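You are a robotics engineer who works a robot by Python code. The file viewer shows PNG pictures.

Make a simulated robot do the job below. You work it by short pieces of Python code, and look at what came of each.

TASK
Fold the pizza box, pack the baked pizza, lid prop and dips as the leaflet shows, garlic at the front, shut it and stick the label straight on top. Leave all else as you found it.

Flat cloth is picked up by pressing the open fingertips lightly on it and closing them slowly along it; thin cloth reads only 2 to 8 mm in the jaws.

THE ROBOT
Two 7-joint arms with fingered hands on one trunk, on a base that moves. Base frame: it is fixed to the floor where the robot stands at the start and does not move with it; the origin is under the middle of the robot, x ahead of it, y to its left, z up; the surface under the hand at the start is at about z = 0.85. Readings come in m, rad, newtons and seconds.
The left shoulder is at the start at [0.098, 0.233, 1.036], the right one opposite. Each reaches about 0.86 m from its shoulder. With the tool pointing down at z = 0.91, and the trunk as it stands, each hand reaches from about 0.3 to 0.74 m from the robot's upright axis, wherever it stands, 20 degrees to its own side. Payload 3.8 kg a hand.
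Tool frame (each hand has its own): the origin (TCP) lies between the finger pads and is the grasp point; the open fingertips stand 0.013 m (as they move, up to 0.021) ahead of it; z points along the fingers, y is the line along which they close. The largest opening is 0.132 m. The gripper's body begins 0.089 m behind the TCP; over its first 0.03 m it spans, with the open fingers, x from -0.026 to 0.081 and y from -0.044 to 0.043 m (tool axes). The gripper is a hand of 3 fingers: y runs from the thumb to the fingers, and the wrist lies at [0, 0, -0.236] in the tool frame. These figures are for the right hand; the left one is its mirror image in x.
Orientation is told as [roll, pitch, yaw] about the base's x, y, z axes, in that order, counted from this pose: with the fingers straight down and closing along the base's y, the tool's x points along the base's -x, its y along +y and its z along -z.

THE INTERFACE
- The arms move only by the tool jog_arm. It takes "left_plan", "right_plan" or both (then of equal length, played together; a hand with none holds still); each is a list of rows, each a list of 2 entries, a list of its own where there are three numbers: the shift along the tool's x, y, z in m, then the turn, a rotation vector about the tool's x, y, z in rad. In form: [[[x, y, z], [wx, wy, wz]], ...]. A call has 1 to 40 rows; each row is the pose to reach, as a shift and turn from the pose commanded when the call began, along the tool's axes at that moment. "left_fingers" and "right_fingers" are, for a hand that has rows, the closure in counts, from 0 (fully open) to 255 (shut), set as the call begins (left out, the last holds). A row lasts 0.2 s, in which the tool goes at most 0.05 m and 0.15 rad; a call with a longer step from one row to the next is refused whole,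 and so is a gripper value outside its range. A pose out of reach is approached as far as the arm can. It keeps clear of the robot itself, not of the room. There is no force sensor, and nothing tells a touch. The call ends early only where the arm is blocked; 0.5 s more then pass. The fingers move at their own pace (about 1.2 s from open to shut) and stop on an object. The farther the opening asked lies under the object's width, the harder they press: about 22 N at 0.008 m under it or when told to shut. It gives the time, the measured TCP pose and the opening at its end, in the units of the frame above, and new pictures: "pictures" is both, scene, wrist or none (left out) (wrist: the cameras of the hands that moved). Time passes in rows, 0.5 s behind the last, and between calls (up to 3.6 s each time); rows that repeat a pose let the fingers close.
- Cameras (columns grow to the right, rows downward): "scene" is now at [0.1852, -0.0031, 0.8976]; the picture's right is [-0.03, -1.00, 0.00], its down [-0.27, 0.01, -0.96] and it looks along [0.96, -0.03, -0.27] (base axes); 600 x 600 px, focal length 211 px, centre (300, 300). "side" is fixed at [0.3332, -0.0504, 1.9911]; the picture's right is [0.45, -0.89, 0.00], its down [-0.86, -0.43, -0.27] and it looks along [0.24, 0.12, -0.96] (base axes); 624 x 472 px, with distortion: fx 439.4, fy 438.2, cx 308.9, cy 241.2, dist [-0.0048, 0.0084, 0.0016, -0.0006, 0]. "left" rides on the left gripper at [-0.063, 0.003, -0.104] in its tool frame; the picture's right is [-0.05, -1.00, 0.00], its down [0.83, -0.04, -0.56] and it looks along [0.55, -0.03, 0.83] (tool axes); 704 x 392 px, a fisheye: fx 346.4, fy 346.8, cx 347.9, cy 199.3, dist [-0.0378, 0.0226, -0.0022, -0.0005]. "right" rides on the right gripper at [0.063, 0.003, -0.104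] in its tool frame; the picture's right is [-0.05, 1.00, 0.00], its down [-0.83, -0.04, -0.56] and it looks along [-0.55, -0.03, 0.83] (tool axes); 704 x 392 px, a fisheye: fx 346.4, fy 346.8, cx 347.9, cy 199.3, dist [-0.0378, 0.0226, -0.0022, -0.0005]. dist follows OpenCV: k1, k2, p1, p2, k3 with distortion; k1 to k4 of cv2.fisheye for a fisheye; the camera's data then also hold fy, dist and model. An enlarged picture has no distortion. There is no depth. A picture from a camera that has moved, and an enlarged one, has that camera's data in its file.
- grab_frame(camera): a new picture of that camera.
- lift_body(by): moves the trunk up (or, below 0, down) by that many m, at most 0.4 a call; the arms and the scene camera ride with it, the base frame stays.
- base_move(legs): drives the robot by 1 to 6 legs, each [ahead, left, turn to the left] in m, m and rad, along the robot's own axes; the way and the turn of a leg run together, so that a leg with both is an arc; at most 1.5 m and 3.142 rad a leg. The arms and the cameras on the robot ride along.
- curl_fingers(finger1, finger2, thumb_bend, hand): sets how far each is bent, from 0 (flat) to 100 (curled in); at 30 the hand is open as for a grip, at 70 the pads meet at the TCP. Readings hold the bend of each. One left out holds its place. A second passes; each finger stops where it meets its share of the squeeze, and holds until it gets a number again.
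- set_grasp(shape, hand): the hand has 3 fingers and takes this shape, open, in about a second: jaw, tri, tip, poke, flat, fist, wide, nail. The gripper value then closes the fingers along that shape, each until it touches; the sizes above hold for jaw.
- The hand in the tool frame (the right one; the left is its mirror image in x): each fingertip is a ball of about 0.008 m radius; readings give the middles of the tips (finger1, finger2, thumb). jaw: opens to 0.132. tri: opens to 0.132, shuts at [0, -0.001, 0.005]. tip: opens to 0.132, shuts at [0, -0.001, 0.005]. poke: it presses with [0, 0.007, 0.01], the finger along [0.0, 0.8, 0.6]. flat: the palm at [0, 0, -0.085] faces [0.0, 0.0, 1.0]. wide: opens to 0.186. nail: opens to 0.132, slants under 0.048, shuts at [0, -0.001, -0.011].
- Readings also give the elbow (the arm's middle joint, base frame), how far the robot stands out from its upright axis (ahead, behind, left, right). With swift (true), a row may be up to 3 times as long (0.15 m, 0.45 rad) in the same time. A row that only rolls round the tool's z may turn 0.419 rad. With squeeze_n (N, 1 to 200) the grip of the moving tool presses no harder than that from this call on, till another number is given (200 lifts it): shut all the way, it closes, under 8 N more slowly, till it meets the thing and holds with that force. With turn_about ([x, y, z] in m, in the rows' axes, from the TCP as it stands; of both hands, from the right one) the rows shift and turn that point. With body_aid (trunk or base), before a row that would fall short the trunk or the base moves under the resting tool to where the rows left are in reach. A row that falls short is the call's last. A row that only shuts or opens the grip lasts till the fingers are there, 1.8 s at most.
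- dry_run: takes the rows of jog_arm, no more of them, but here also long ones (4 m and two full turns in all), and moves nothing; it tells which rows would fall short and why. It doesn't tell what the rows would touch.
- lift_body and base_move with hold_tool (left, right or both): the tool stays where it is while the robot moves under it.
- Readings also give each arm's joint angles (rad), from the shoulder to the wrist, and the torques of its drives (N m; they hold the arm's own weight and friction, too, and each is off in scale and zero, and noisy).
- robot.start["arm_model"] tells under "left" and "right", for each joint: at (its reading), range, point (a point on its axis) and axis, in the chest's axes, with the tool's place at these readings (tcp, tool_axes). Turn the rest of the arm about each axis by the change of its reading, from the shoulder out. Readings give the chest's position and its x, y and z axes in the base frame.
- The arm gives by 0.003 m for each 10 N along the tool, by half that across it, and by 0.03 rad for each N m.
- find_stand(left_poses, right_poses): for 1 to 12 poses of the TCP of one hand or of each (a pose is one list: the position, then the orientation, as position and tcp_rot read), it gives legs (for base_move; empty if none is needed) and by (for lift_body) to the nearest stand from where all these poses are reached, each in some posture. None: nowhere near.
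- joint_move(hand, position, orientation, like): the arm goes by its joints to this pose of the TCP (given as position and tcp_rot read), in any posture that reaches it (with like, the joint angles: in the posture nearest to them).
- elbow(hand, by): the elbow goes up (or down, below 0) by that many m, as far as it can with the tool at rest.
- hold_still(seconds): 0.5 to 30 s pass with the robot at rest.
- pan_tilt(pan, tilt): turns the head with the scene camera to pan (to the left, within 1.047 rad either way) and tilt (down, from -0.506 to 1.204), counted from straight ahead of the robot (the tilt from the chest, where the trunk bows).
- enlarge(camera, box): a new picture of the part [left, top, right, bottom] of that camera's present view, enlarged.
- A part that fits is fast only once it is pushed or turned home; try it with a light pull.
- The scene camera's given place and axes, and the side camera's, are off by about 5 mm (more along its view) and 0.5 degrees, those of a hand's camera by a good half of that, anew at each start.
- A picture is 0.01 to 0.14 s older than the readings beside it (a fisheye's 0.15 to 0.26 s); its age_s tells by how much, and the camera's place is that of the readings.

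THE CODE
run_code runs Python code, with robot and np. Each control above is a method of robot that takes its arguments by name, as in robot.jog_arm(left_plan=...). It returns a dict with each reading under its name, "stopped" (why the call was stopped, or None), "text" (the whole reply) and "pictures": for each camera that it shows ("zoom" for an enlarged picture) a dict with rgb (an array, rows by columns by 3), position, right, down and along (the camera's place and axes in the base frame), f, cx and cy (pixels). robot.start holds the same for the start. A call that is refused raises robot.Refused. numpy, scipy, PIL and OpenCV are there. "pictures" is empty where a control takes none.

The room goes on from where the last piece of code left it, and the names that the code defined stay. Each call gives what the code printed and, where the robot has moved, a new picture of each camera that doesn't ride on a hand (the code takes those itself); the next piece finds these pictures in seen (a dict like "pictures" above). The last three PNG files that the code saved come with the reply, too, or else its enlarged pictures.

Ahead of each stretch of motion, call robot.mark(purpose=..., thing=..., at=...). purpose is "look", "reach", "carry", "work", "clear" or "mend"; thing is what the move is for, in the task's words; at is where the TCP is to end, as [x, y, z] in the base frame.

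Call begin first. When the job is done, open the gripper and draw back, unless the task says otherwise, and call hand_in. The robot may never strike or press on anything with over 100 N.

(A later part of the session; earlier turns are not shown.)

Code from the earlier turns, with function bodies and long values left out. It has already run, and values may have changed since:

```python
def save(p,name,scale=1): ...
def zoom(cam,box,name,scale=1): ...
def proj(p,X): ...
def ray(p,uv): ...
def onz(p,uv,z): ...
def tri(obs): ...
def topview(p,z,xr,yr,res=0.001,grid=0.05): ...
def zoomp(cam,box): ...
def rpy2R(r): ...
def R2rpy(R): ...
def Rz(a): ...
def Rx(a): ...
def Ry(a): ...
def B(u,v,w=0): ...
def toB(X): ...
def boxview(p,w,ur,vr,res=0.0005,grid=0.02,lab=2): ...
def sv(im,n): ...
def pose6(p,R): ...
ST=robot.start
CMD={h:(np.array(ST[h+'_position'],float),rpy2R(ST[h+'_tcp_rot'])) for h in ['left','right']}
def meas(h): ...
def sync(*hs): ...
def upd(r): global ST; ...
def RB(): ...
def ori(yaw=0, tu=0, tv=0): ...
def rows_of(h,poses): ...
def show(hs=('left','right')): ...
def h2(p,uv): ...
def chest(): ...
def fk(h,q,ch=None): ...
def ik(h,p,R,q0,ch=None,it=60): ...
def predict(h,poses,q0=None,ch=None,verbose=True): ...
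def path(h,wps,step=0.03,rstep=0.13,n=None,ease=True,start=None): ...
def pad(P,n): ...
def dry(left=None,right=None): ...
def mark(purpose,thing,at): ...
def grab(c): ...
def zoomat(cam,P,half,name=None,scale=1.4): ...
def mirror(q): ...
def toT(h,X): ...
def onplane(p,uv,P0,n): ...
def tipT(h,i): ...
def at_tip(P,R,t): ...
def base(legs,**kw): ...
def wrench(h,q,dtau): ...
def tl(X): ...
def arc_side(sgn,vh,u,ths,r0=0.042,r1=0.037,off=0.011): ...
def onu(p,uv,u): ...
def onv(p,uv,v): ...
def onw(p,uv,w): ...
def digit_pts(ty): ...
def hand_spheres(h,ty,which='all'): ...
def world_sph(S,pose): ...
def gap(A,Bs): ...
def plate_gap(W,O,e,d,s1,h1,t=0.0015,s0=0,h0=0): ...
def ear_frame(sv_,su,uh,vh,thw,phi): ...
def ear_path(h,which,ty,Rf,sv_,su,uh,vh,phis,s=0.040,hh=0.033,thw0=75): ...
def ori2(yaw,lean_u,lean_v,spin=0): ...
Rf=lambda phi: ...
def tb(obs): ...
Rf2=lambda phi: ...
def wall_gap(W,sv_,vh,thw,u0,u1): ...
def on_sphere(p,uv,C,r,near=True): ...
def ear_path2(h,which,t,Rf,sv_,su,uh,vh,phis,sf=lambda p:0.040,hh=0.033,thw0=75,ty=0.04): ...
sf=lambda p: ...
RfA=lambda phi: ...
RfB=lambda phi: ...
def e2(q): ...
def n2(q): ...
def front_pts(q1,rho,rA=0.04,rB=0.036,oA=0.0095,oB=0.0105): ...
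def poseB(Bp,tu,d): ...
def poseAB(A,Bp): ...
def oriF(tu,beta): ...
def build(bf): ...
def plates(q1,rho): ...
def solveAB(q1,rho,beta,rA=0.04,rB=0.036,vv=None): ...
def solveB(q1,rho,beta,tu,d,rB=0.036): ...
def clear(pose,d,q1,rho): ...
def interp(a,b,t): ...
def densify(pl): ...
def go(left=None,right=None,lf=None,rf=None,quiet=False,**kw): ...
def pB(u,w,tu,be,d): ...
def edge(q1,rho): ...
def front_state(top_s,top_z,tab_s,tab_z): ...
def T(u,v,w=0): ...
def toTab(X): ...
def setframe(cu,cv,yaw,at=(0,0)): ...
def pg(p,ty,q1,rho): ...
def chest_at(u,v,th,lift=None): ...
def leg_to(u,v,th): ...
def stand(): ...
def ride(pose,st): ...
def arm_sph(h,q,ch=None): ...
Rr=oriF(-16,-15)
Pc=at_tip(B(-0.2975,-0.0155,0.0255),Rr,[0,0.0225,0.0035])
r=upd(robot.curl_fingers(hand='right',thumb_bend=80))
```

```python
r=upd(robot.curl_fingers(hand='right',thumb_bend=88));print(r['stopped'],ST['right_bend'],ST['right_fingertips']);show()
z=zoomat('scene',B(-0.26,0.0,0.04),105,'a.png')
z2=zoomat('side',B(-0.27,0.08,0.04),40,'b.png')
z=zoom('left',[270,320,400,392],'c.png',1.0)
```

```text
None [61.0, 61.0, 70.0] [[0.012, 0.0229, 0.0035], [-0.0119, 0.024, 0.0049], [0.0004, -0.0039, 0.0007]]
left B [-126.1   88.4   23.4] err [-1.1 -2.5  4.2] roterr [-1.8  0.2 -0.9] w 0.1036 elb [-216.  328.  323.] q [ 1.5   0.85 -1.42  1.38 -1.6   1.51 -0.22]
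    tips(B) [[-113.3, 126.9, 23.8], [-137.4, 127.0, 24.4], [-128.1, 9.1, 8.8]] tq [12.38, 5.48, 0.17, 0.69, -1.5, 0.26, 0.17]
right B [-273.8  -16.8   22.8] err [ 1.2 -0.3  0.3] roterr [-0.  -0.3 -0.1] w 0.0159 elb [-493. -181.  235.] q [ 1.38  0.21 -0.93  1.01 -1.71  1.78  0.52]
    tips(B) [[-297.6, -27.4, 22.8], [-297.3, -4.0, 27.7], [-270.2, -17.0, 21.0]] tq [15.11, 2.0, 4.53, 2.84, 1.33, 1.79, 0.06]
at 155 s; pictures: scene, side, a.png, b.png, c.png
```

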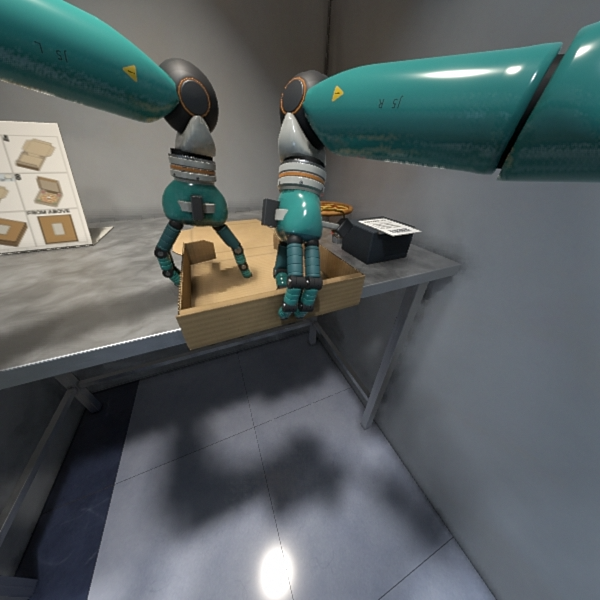

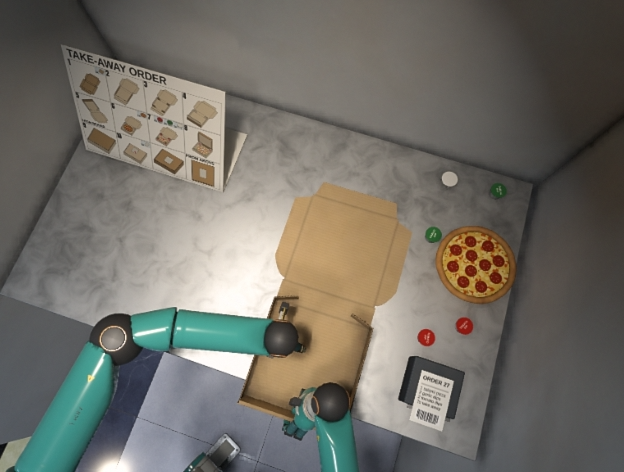

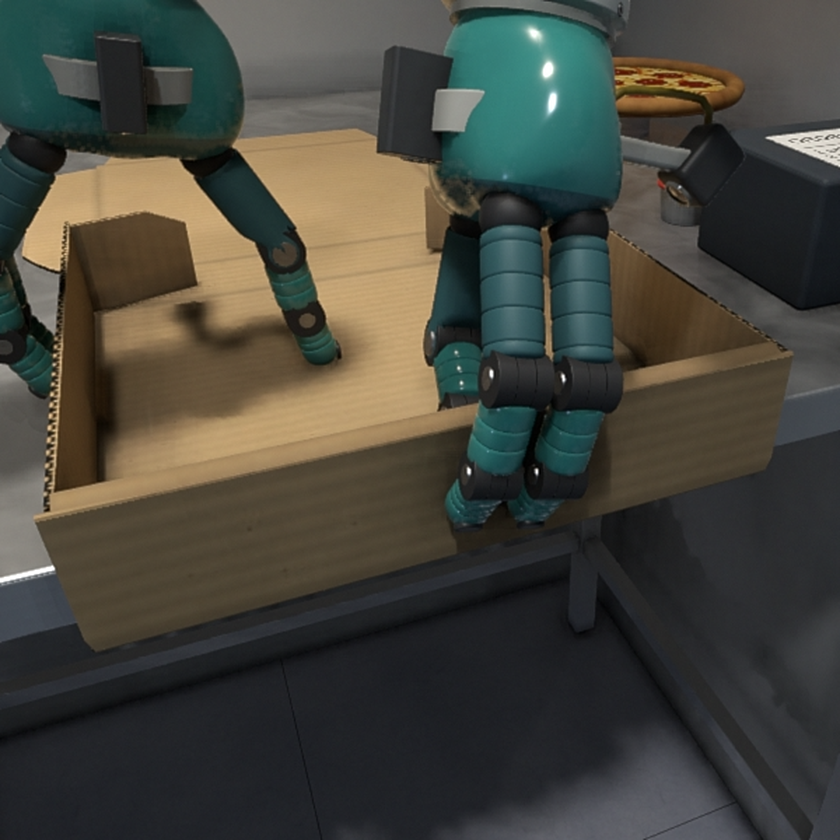

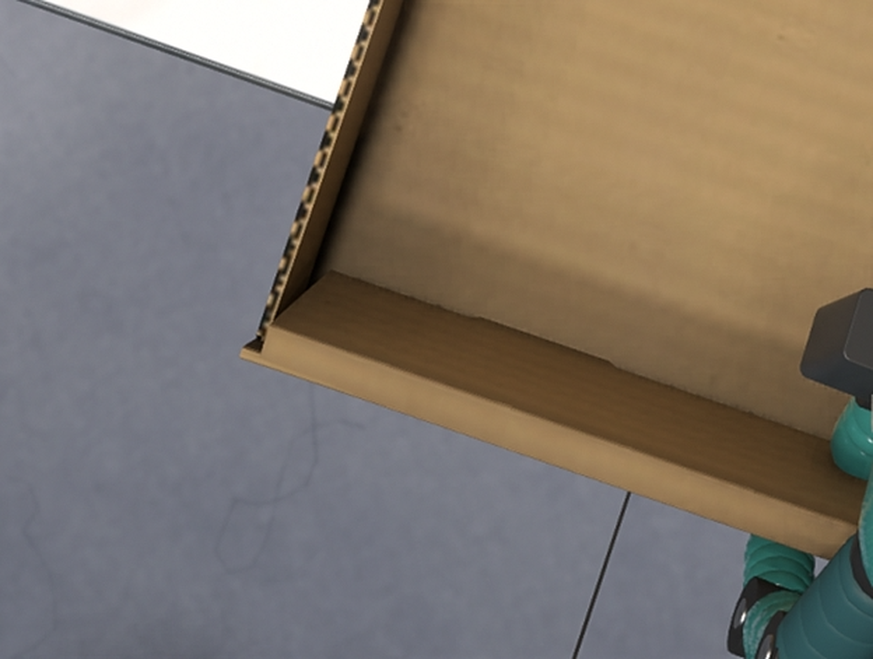

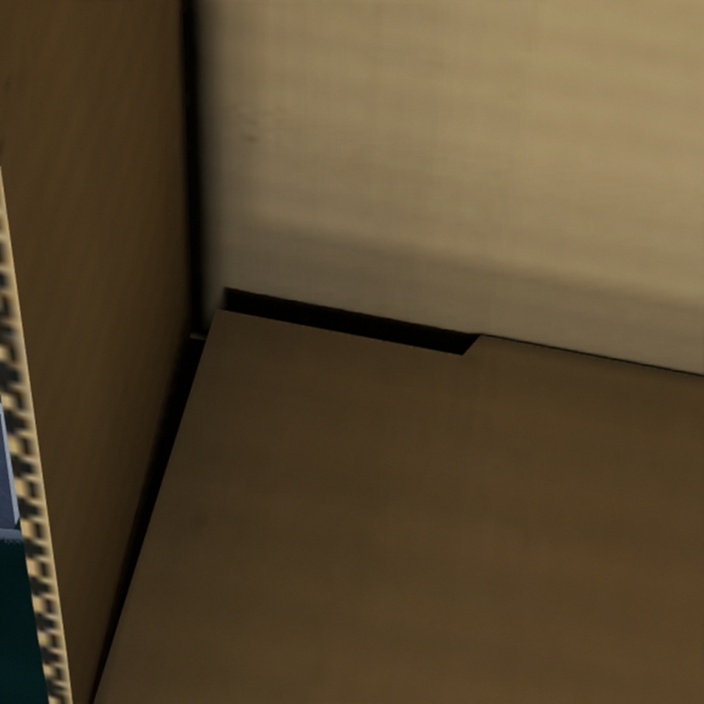

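```python
print([ (onw(z2,np.array(uv)/1.4,w)*1000).round(1) for uv,w in [((331,271),0.005),((271,324),0.056),((242,357),0.056),((480,317),0.002),((610,360),0.002)]])
p=grab('right');save(p,'a.png',1.5)
z=zoom('left',[400,280,660,392],'b.png',1.3)
z=zoom('right',[230,60,470,260],'c.png',1.3)
```

```text
[array([-268. ,  110.3,    5. ]), array([-277. ,  113.4,   56. ]), array([-285.1,  117.2,   56. ]), array([-267.9,   75.1,    2. ]), array([-268.2,   44.1,    2. ])]
at 155 s; pictures: a.png, b.png, c.png
```

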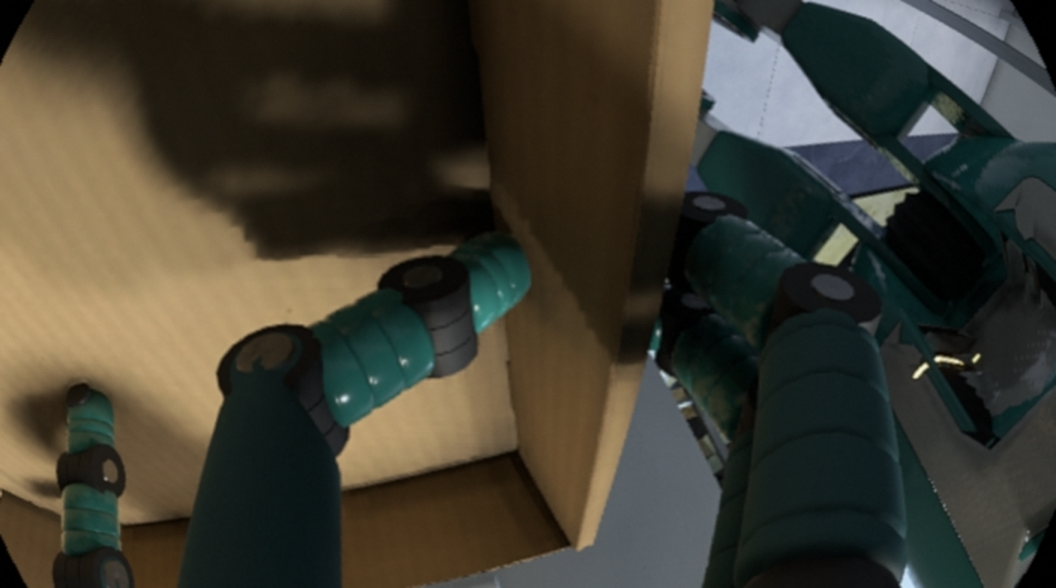

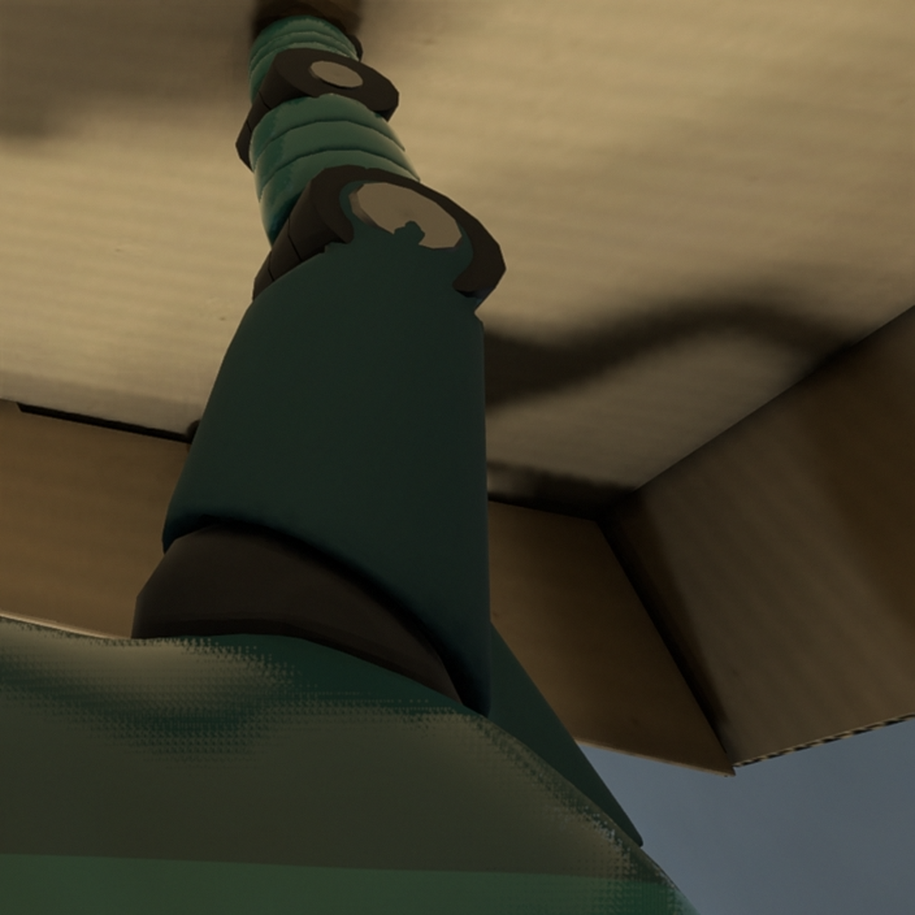

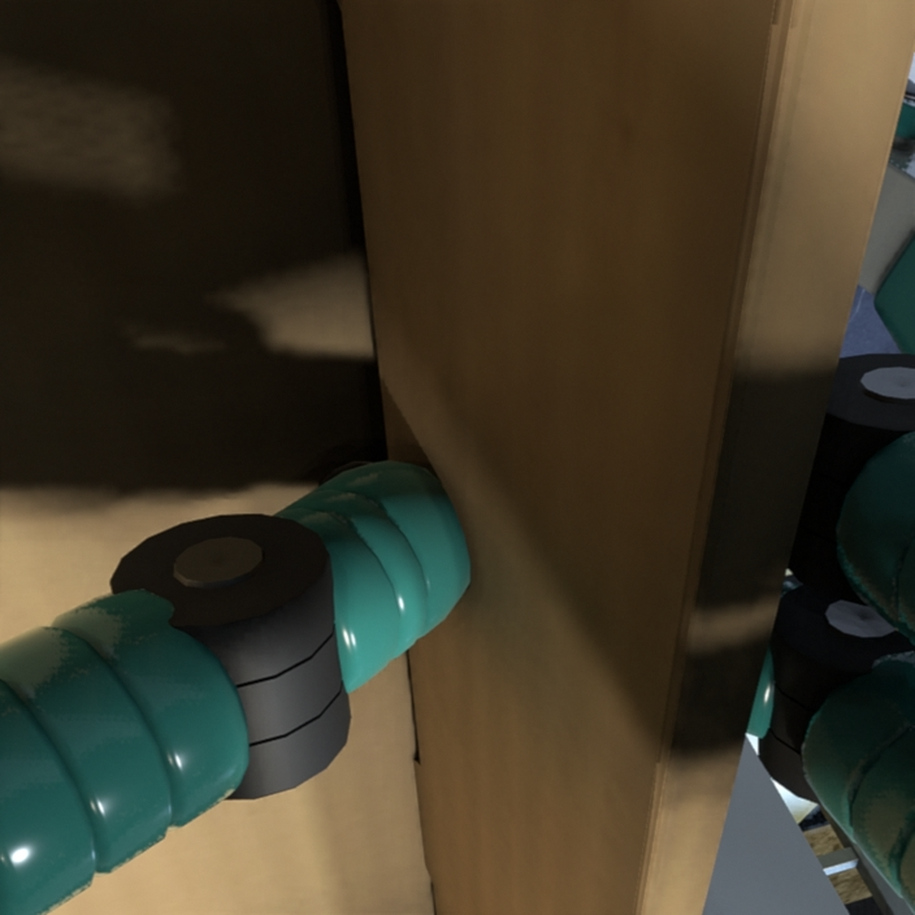

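```python
z2=zoomat('side',B(-0.25,0.0,0.04),75,'a.png')
z=zoom('left',[330,345,400,385],'b.png',1.2)
z3=zoom('right',[250,0,450,110],'c.png',1.2)
print(ST['left_bend'],ST['right_bend'])
```

```text
[51.0, 52.0, 33.0] [61.0, 61.0, 70.0]
at 155 s; pictures: a.png, b.png, c.png
```

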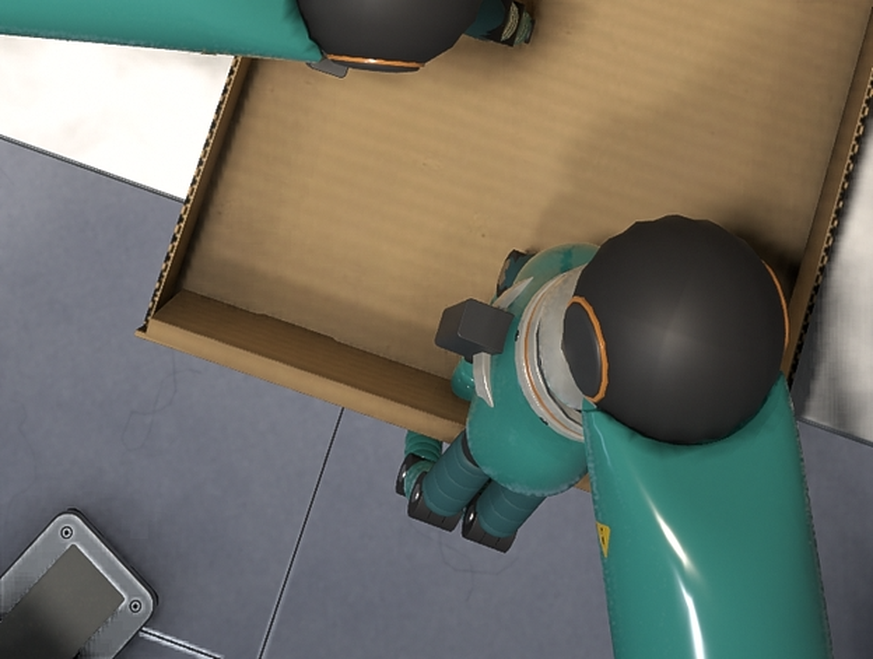

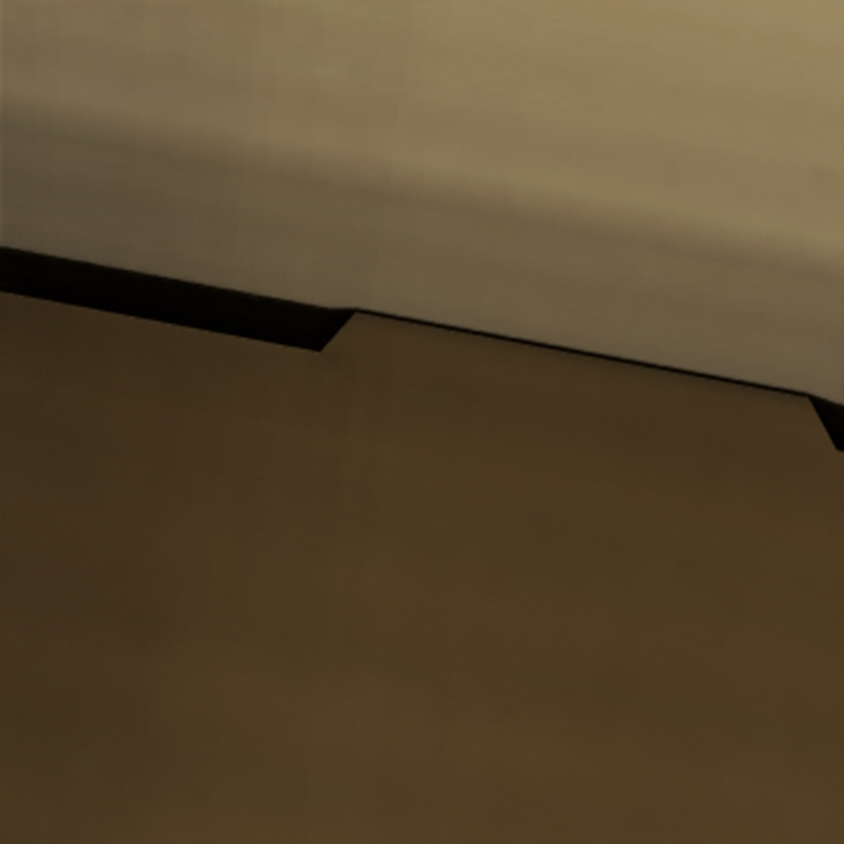

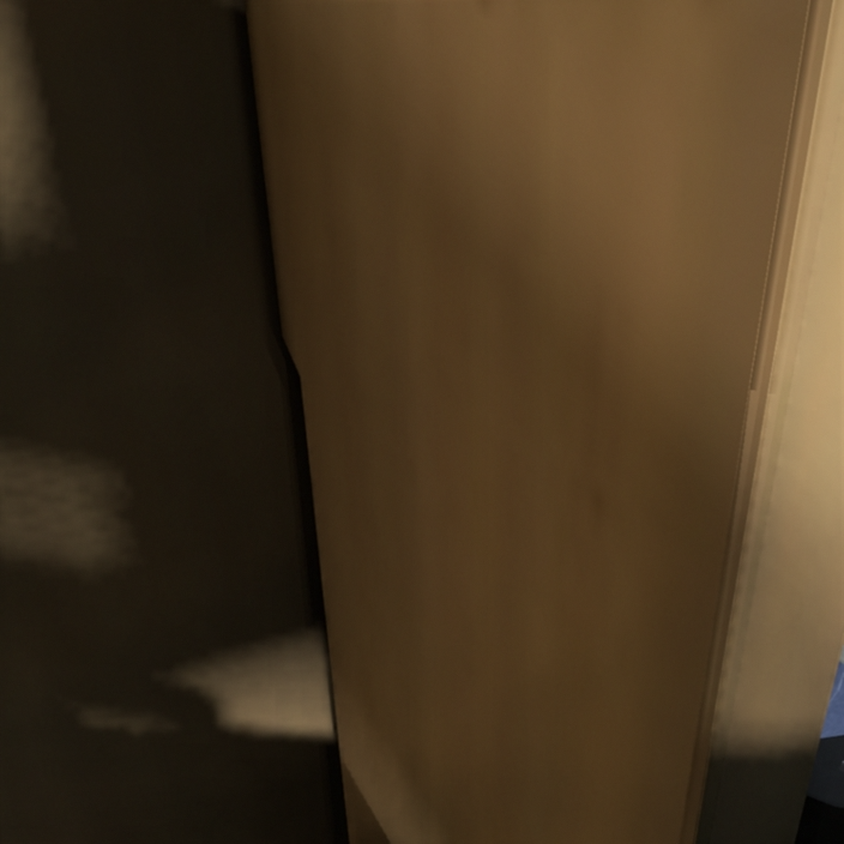

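```python
mark('work','pizza box front wall tabs',meas('right')[0]+RB()@np.array([-0.008,0,0]))
r=upd(robot.curl_fingers(hand='right',finger1=76,finger2=76));print(ST['right_bend'],ST['right_fingertips']);show(('right',))
Pr=(CMD['right'][0]+RB()@np.array([-0.008,0,0]),CMD['right'][1]);Pl=(CMD['left'][0]+np.array([0,0,-0.003]),CMD['left'][1])
go(left=[Pl]*4,right=path('right',[Pr],n=4));print(ST['right_bend'],ST['right_fingertips'])
z2=zoomat('side',B(-0.25,0.0,0.04),75,'a.png')
z=zoom('left',[270,320,400,392],'b.png',1.0)
z=zoomat('scene',B(-0.26,0.0,0.04),105,'c.png')
```

```text
[62.0, 61.0, 70.0] [[0.0126, 0.0209, 0.0051], [-0.0131, 0.0215, 0.0074], [0.0004, -0.0039, 0.0007]]
right B [-274.5  -16.8   23.4] err [ 0.4 -0.4  0.9] roterr [-0.1 -0.2 -0.2] w 0.0142 elb [-493. -181.  235.] q [ 1.38  0.21 -0.93  1.01 -1.71  1.78  0.53]
    tips(B) [[-296.9, -27.6, 21.2], [-296.2, -2.2, 25.6], [-271.0, -17.0, 21.6]] tq [15.11, 2.05, 4.37, 2.41, 1.03, 1.23, 0.04]
left B [-126.2   87.    21.8] err [-1.2 -3.9  5.6] roterr [-2.4  0.3 -1.4] w 0.1033 elb [-216.  327.  321.] q [ 1.5   0.85 -1.41  1.39 -1.6   1.5  -0.22]
    tips(B) [[-112.9, 125.4, 21.7], [-137.0, 125.7, 22.4], [-128.2, 9.5, 8.8]] tq [11.18, 6.13, -0.47, -0.33, -2.2, 0.04, 0.39]
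right B [-278.1  -16.6   22.9] err [ 4.8 -0.2  0.4] roterr [-0.1 -0.6 -0.4] w 0.0141 elb [-498. -187.  228.] q [ 1.36  0.23 -0.93  1.06 -1.71  1.78  0.55]
    tips(B) [[-299.4, -26.8, 20.9], [-297.7, -3.9, 25.6], [-271.0, -17.1, 20.1]] tq [12.7, 2.27, 3.3, 3.06, 1.85, 2.84, 0.08]
[63.0, 62.0, 69.0] [[0.0119, 0.0199, 0.0046], [-0.0115, 0.0197, 0.0058], [0.0007, -0.0076, 0.0007]]
at 157 s; pictures: scene, side, a.png, b.png, c.png
```

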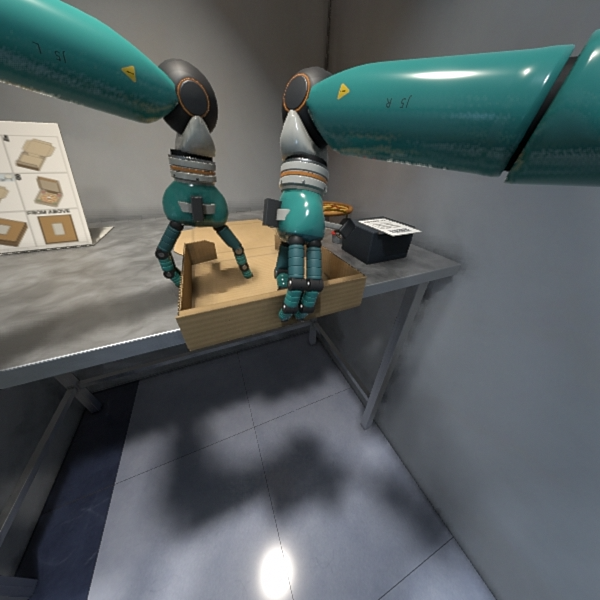

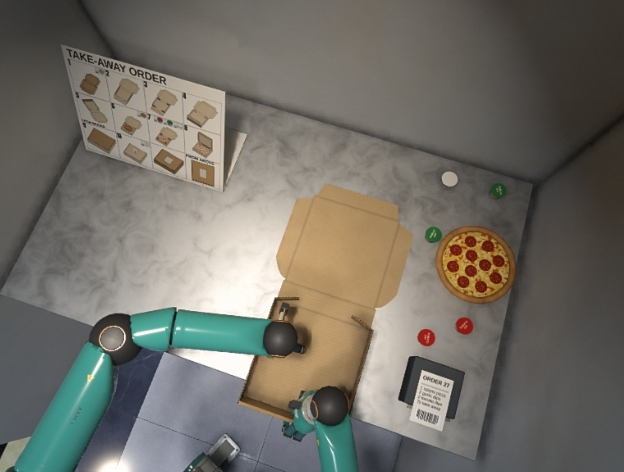

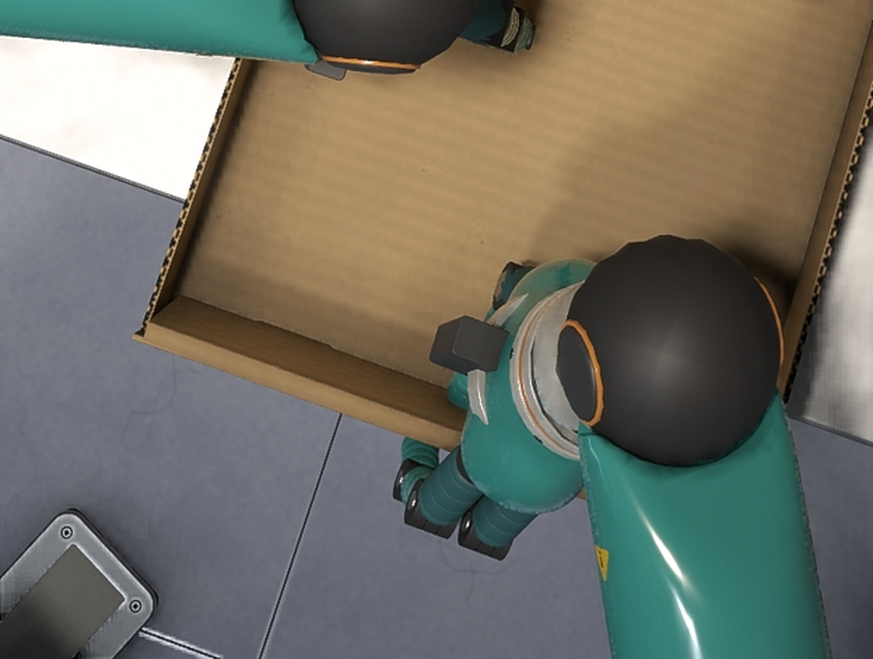

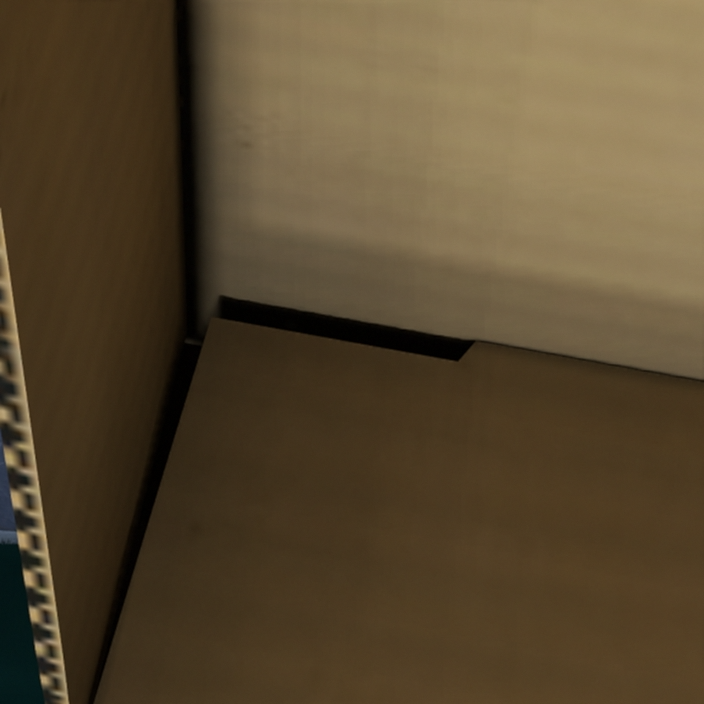

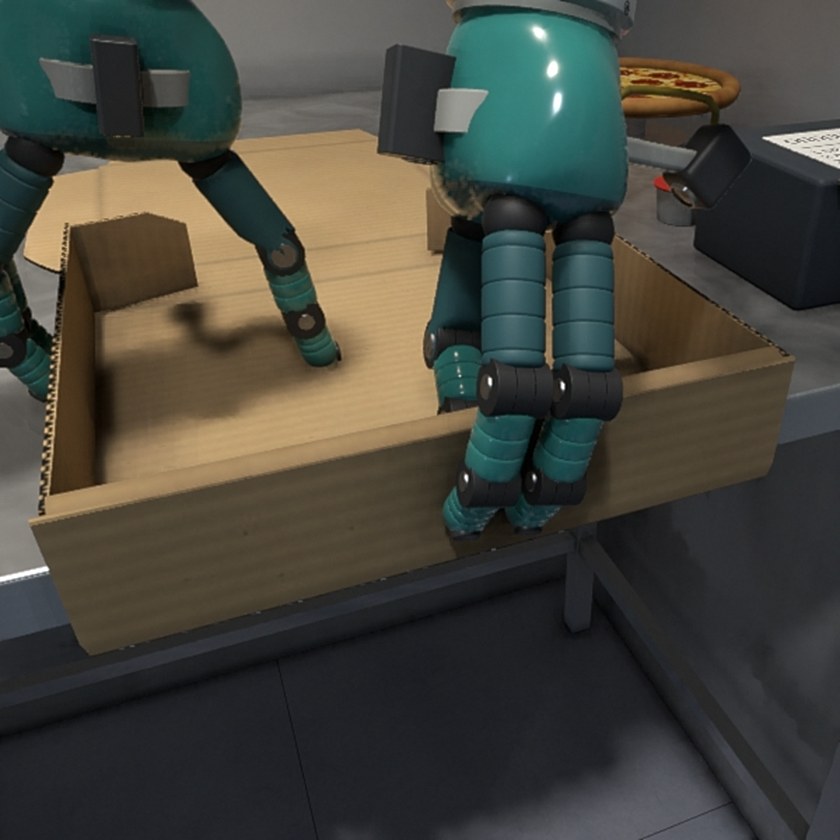

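```python
tM=np.array([0,0.006,0.002]);M=CMD['right'][0]+CMD['right'][1]@tM
Pr=at_tip(M+np.array([0,0,0.002]),oriF(-2,-15),tM)
mark('work','pizza box front wall tabs',Pr[0])
wp=[at_tip(M+np.array([0,0,0.002*t]),oriF(-16+14*t,-15),tM) for t in (0.25,0.5,0.75,1)]
go(right=wp);print(ST['right_bend'],ST['right_fingertips']);show(('left',))
z2=zoomat('side',B(-0.25,0.0,0.04),75,'a.png')
z=zoom('left',[270,320,400,392],'b.png',1.0)
z=zoomat('scene',B(-0.26,0.0,0.04),105,'c.png')
```

```text
right B [-280.7  -16.7   26.2] err [ 2.5 -0.3  0.1] roterr [-0.3 -0.3 -0. ] w 0.0143 elb [-528. -226.  208.] q [ 1.26  0.36 -0.92  1.42 -1.82  1.64  0.66]
    tips(B) [[-300.1, -27.2, 18.8], [-298.4, -2.7, 22.4], [-272.6, -16.2, 24.9]] tq [13.47, 2.4, 4.69, 3.3, 1.54, 1.33, 0.02]
[64.0, 63.0, 69.0] [[0.0121, 0.0192, 0.005], [-0.0125, 0.0176, 0.0077], [-0.0002, -0.0081, 0.0012]]
left B [-126.3   87.1   21.9] err [-1.3 -3.8  5.7] roterr [-2.3  0.3 -1.4] w 0.104 elb [-216.  327.  321.] q [ 1.5   0.85 -1.41  1.39 -1.6   1.5  -0.22]
    tips(B) [[-113.0, 125.5, 21.9], [-137.1, 125.8, 22.5], [-128.1, 8.3, 7.9]] tq [11.39, 5.34, -0.6, -0.47, -2.19, 0.14, 0.43]
at 158 s; pictures: scene, side, a.png, b.png, c.png
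```

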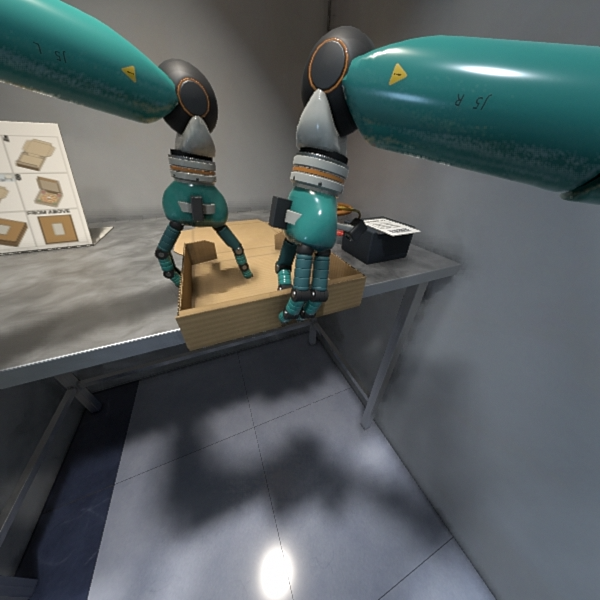

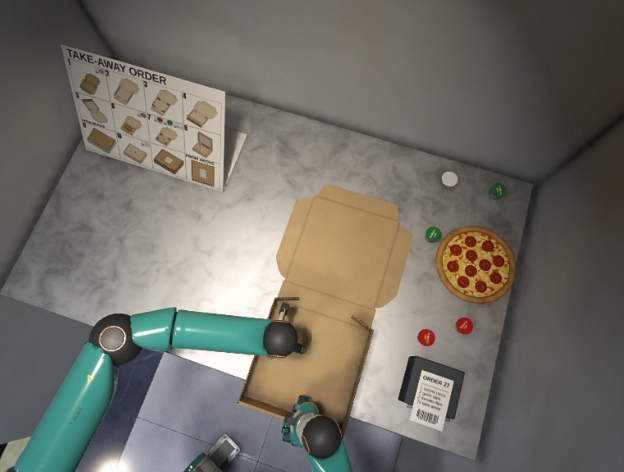

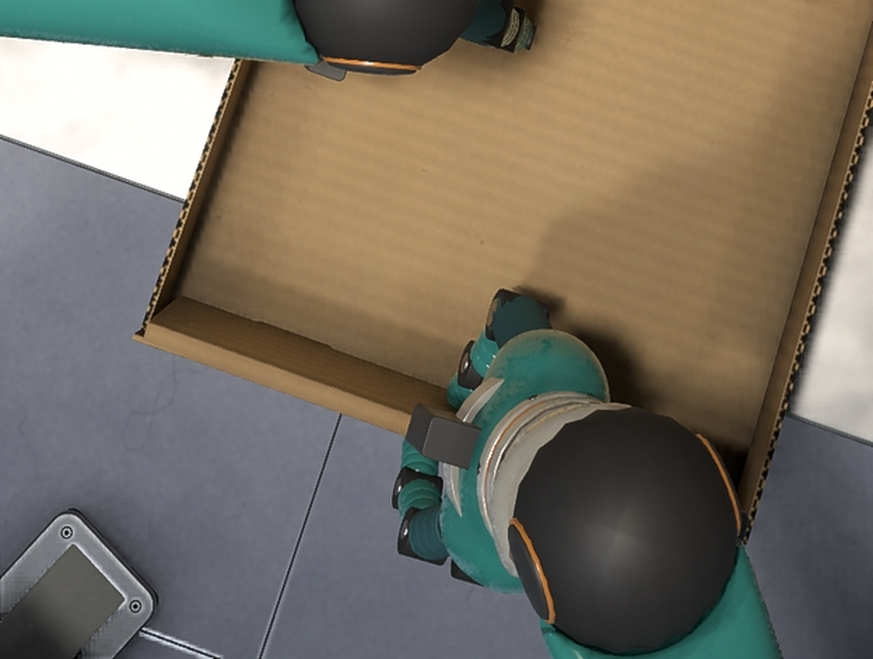

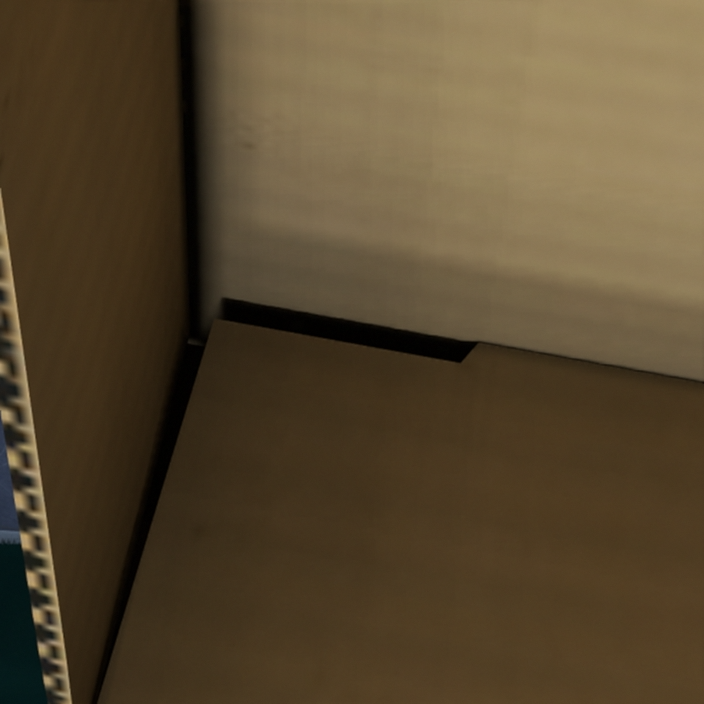

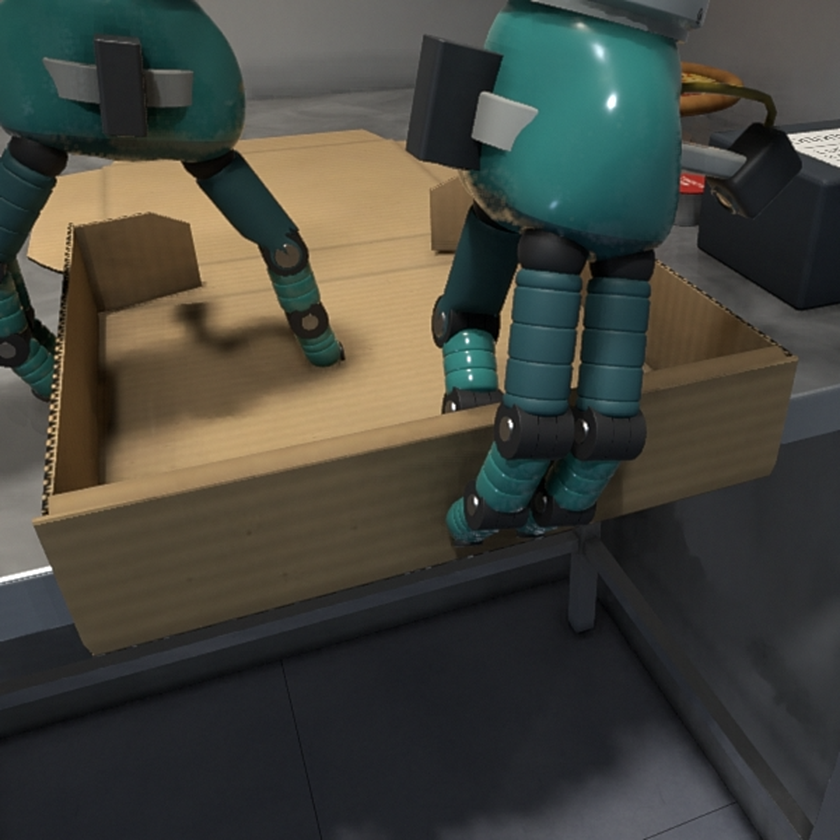

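```python
mark('mend','pizza box front wall tabs',B(-0.279,-0.016,0.015))
r=upd(robot.curl_fingers(hand='right',thumb_bend=67));print(ST['right_bend'],ST['right_fingertips']);show(('right',))
tf=np.mean(np.array(ST['right_fingertips'][:2]),0);tt=np.array(ST['right_fingertips'][2])
Rr=oriF(-14,-15);Pr=at_tip(B(-0.3005,-0.0155,0.0),Rr,tf);dw=0.0115-toB(Pr[0]+Rr@tt)[2];Pr=(Pr[0]+[0,0,dw],Rr)
print(toB(Pr[0]),toB(Pr[0]+Rr@tt),toB(Pr[0]+Rr@tf))
go(right=path('right',[Pr],n=4));print(ST['right_bend'])
z2=zoomat('side',B(-0.25,0.0,0.04),75,'a.png')
z=zoom('left',[270,320,400,392],'b.png',1.0)
z=zoomat('scene',B(-0.26,0.0,0.04),105,'c.png')
```

```text
[63.0, 63.0, 67.0] [[0.0121, 0.0192, 0.005], [-0.0122, 0.019, 0.0062], [0.0005, -0.0126, 0.003]]
right B [-282.6  -16.9   27. ] err [ 0.5 -0.5  0.9] roterr [-0.  -0.1 -0.3] w 0.0178 elb [-526. -226.  208.] q [ 1.26  0.36 -0.92  1.42 -1.82  1.64  0.66]
    tips(B) [[-302.2, -27.2, 19.7], [-301.6, -3.4, 24.8], [-270.1, -16.7, 23.5]] tq [14.56, 1.71, 5.21, 2.61, 1.04, 0.82, 0.03]
[-0.28066188 -0.01699768  0.01748548] [-0.2691685  -0.01670419  0.0115    ] [-0.3005     -0.0155      0.01687024]
right B [-278.5  -17.    21.6] err [ 2.2 -0.   4.1] roterr [ 0.3 -0.5 -0.3] w 0.016 elb [-502. -194.  227.] q [ 1.35  0.25 -0.94  1.1  -1.71  1.75  0.56]
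    tips(B) [[-299.6, -26.8, 18.4], [-299.0, -3.5, 21.9], [-270.3, -17.6, 17.7]] tq [11.57, 1.91, 2.04, 1.82, 0.45, 1.19, 0.03]
[63.0, 62.0, 67.0]
at 161 s; pictures: scene, side, a.png, b.png, c.png
```

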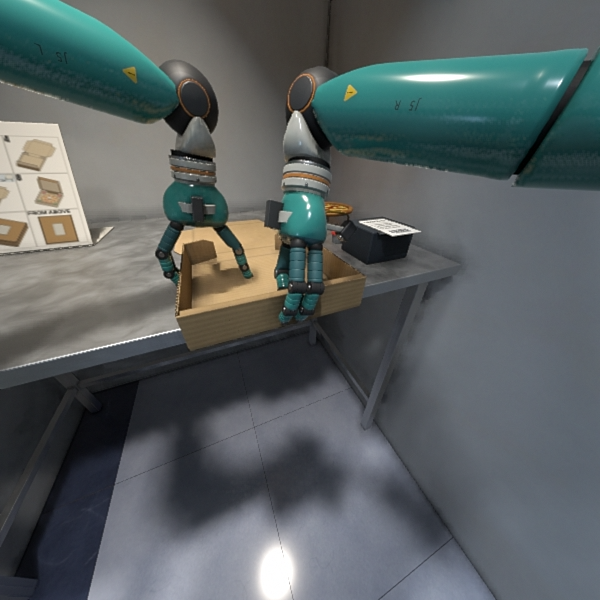

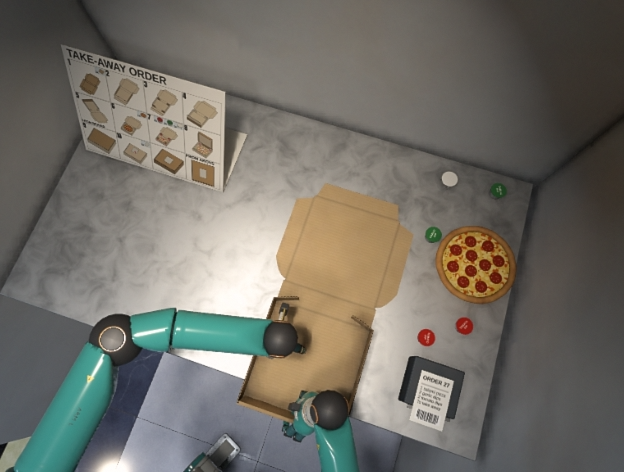

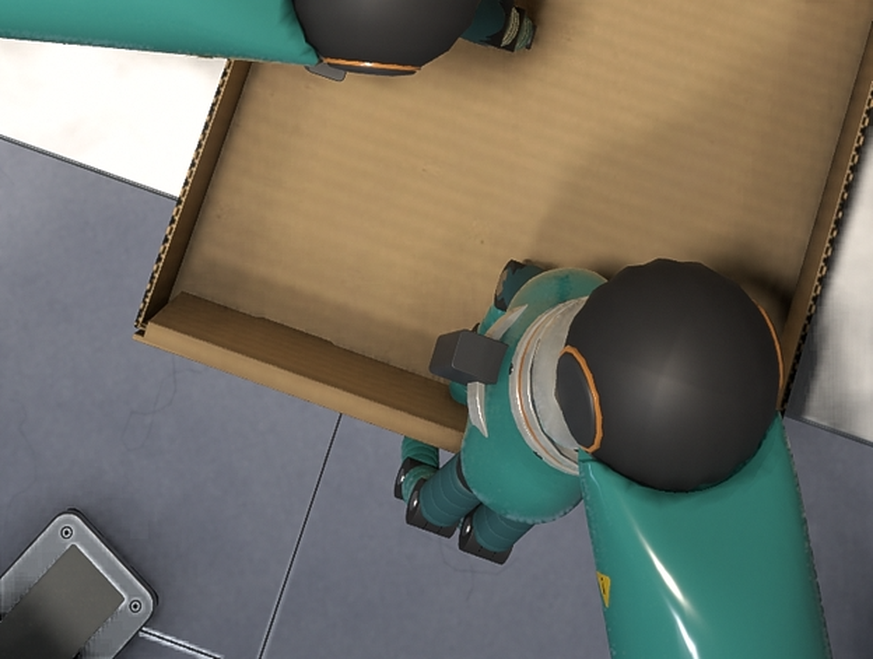

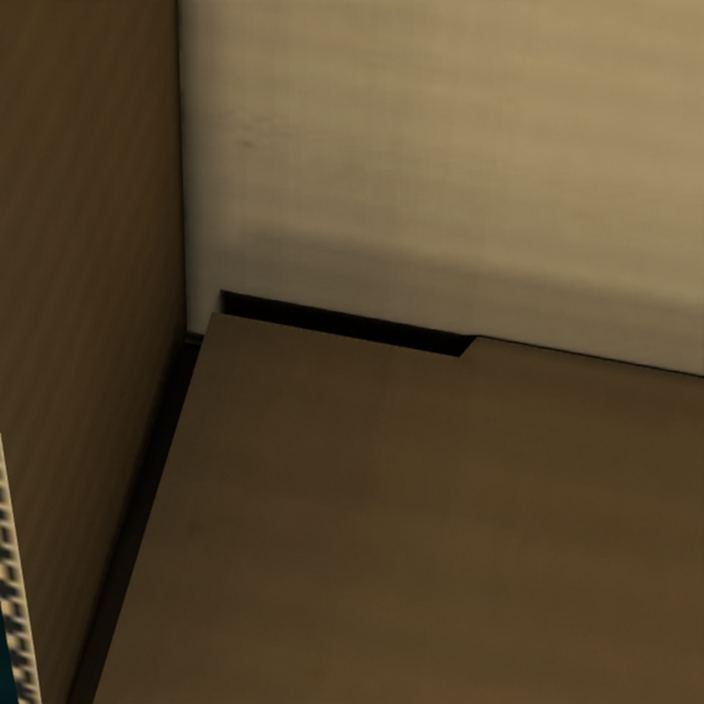

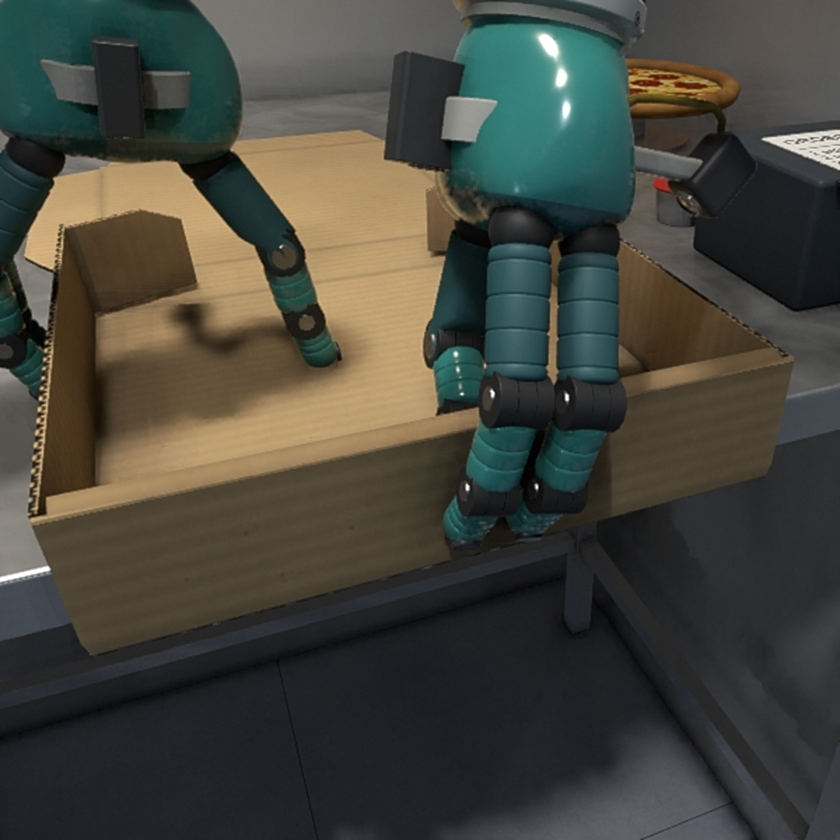

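```python
P1=(CMD['right'][0]+np.array([0,0,-0.008]),CMD['right'][1]);Pl=(CMD['left'][0]+np.array([0,0,-0.005]),CMD['left'][1])
mark('mend','pizza box front wall tabs',P1[0])
go(left=[Pl]*2,right=path('right',[P1],n=2))
r=upd(robot.curl_fingers(hand='right',thumb_bend=80,finger1=76,finger2=76));print(ST['right_bend'],ST['right_fingertips']);show(('right',))
tq0=np.array(ST['right_joint torques'])
P2=(P1[0]+RB()@np.array([-0.013,0,0.005]),P1[1])
go(right=path('right',[P2],n=4));print(ST['right_bend'],ST['right_fingertips']);show(('left',))
print('force change',wrench('right',np.array(ST['right_joint angles']),np.array(ST['right_joint torques'])-tq0))
z2=zoomat('side',B(-0.25,0.0,0.04),75,'a.png')
z=zoom('left',[270,320,400,392],'b.png',1.0)
z=zoomat('scene',B(-0.26,0.0,0.04),105,'c.png')
```

```text
left B [-128.3   86.7   21.5] err [-3.3 -4.1 10.3] roterr [-3.1  0.2 -1.3] w 0.1038 elb [-214.  333.  319.] q [ 1.49  0.86 -1.41  1.39 -1.6   1.48 -0.23]
    tips(B) [[-115.1, 125.2, 21.0], [-139.2, 125.5, 21.6], [-130.1, 6.7, 8.9]] tq [7.69, 4.39, -1.68, 0.25, -2.14, -0.22, 0.39]
right B [-278.9  -16.8   15.8] err [1.8 0.2 6.3] roterr [ 0.2 -0.4 -0.3] w 0.0166 elb [-501. -191.  229.] q [ 1.35  0.24 -0.94  1.08 -1.72  1.74  0.55]
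    tips(B) [[-299.9, -26.5, 12.6], [-300.2, -3.1, 16.2], [-270.4, -16.5, 13.4]] tq [7.77, 2.12, 0.0, 1.53, 0.16, 1.54, 0.02]
[64.0, 63.0, 69.0] [[0.0125, 0.0178, 0.0047], [-0.0117, 0.0185, 0.007], [0.0004, -0.0062, 0.0005]]
right B [-279.7  -17.    16.3] err [ 0.9 -0.   6.8] roterr [ 0.1 -0.2 -0.2] w 0.012 elb [-501. -191.  227.] q [ 1.35  0.24 -0.94  1.09 -1.72  1.74  0.55]
    tips(B) [[-298.9, -27.8, 13.0], [-298.5, -3.8, 17.1], [-273.8, -17.3, 14.3]] tq [9.39, 1.04, 1.01, 1.28, 0.12, 0.99, 0.06]
right B [-290.   -16.5   17.5] err [3.7 0.5 3. ] roterr [ 0.1 -0.7 -0.4] w 0.0091 elb [-508. -201.  221.] q [ 1.32  0.27 -0.94  1.18 -1.72  1.74  0.6 ]
    tips(B) [[-303.4, -27.6, 14.1], [-302.7, -3.7, 18.0], [-280.7, -15.6, 12.8]] tq [10.11, 2.61, 1.85, 2.93, 1.99, 3.38, 0.03]
[68.0, 67.0, 68.0] [[0.0125, 0.0122, 0.0033], [-0.0117, 0.0126, 0.0057], [-0.0003, -0.0101, 0.0026]]
left B [-127.7   84.3   20.1] err [-2.7 -6.6  8.9] roterr [-3.2  0.4 -1.8] w 0.1047 elb [-214.  331.  318.] q [ 1.49  0.86 -1.41  1.4  -1.6   1.48 -0.23]
    tips(B) [[-114.2, 122.6, 19.5], [-138.3, 123.1, 20.2], [-130.4, 4.7, 8.2]] tq [9.63, 4.94, -2.41, -1.21, -2.63, 0.07, 0.57]
force change [ 10.9   1.5 -10.1]
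at 163 s; pictures: scene, side, a.png, b.png, c.png
```

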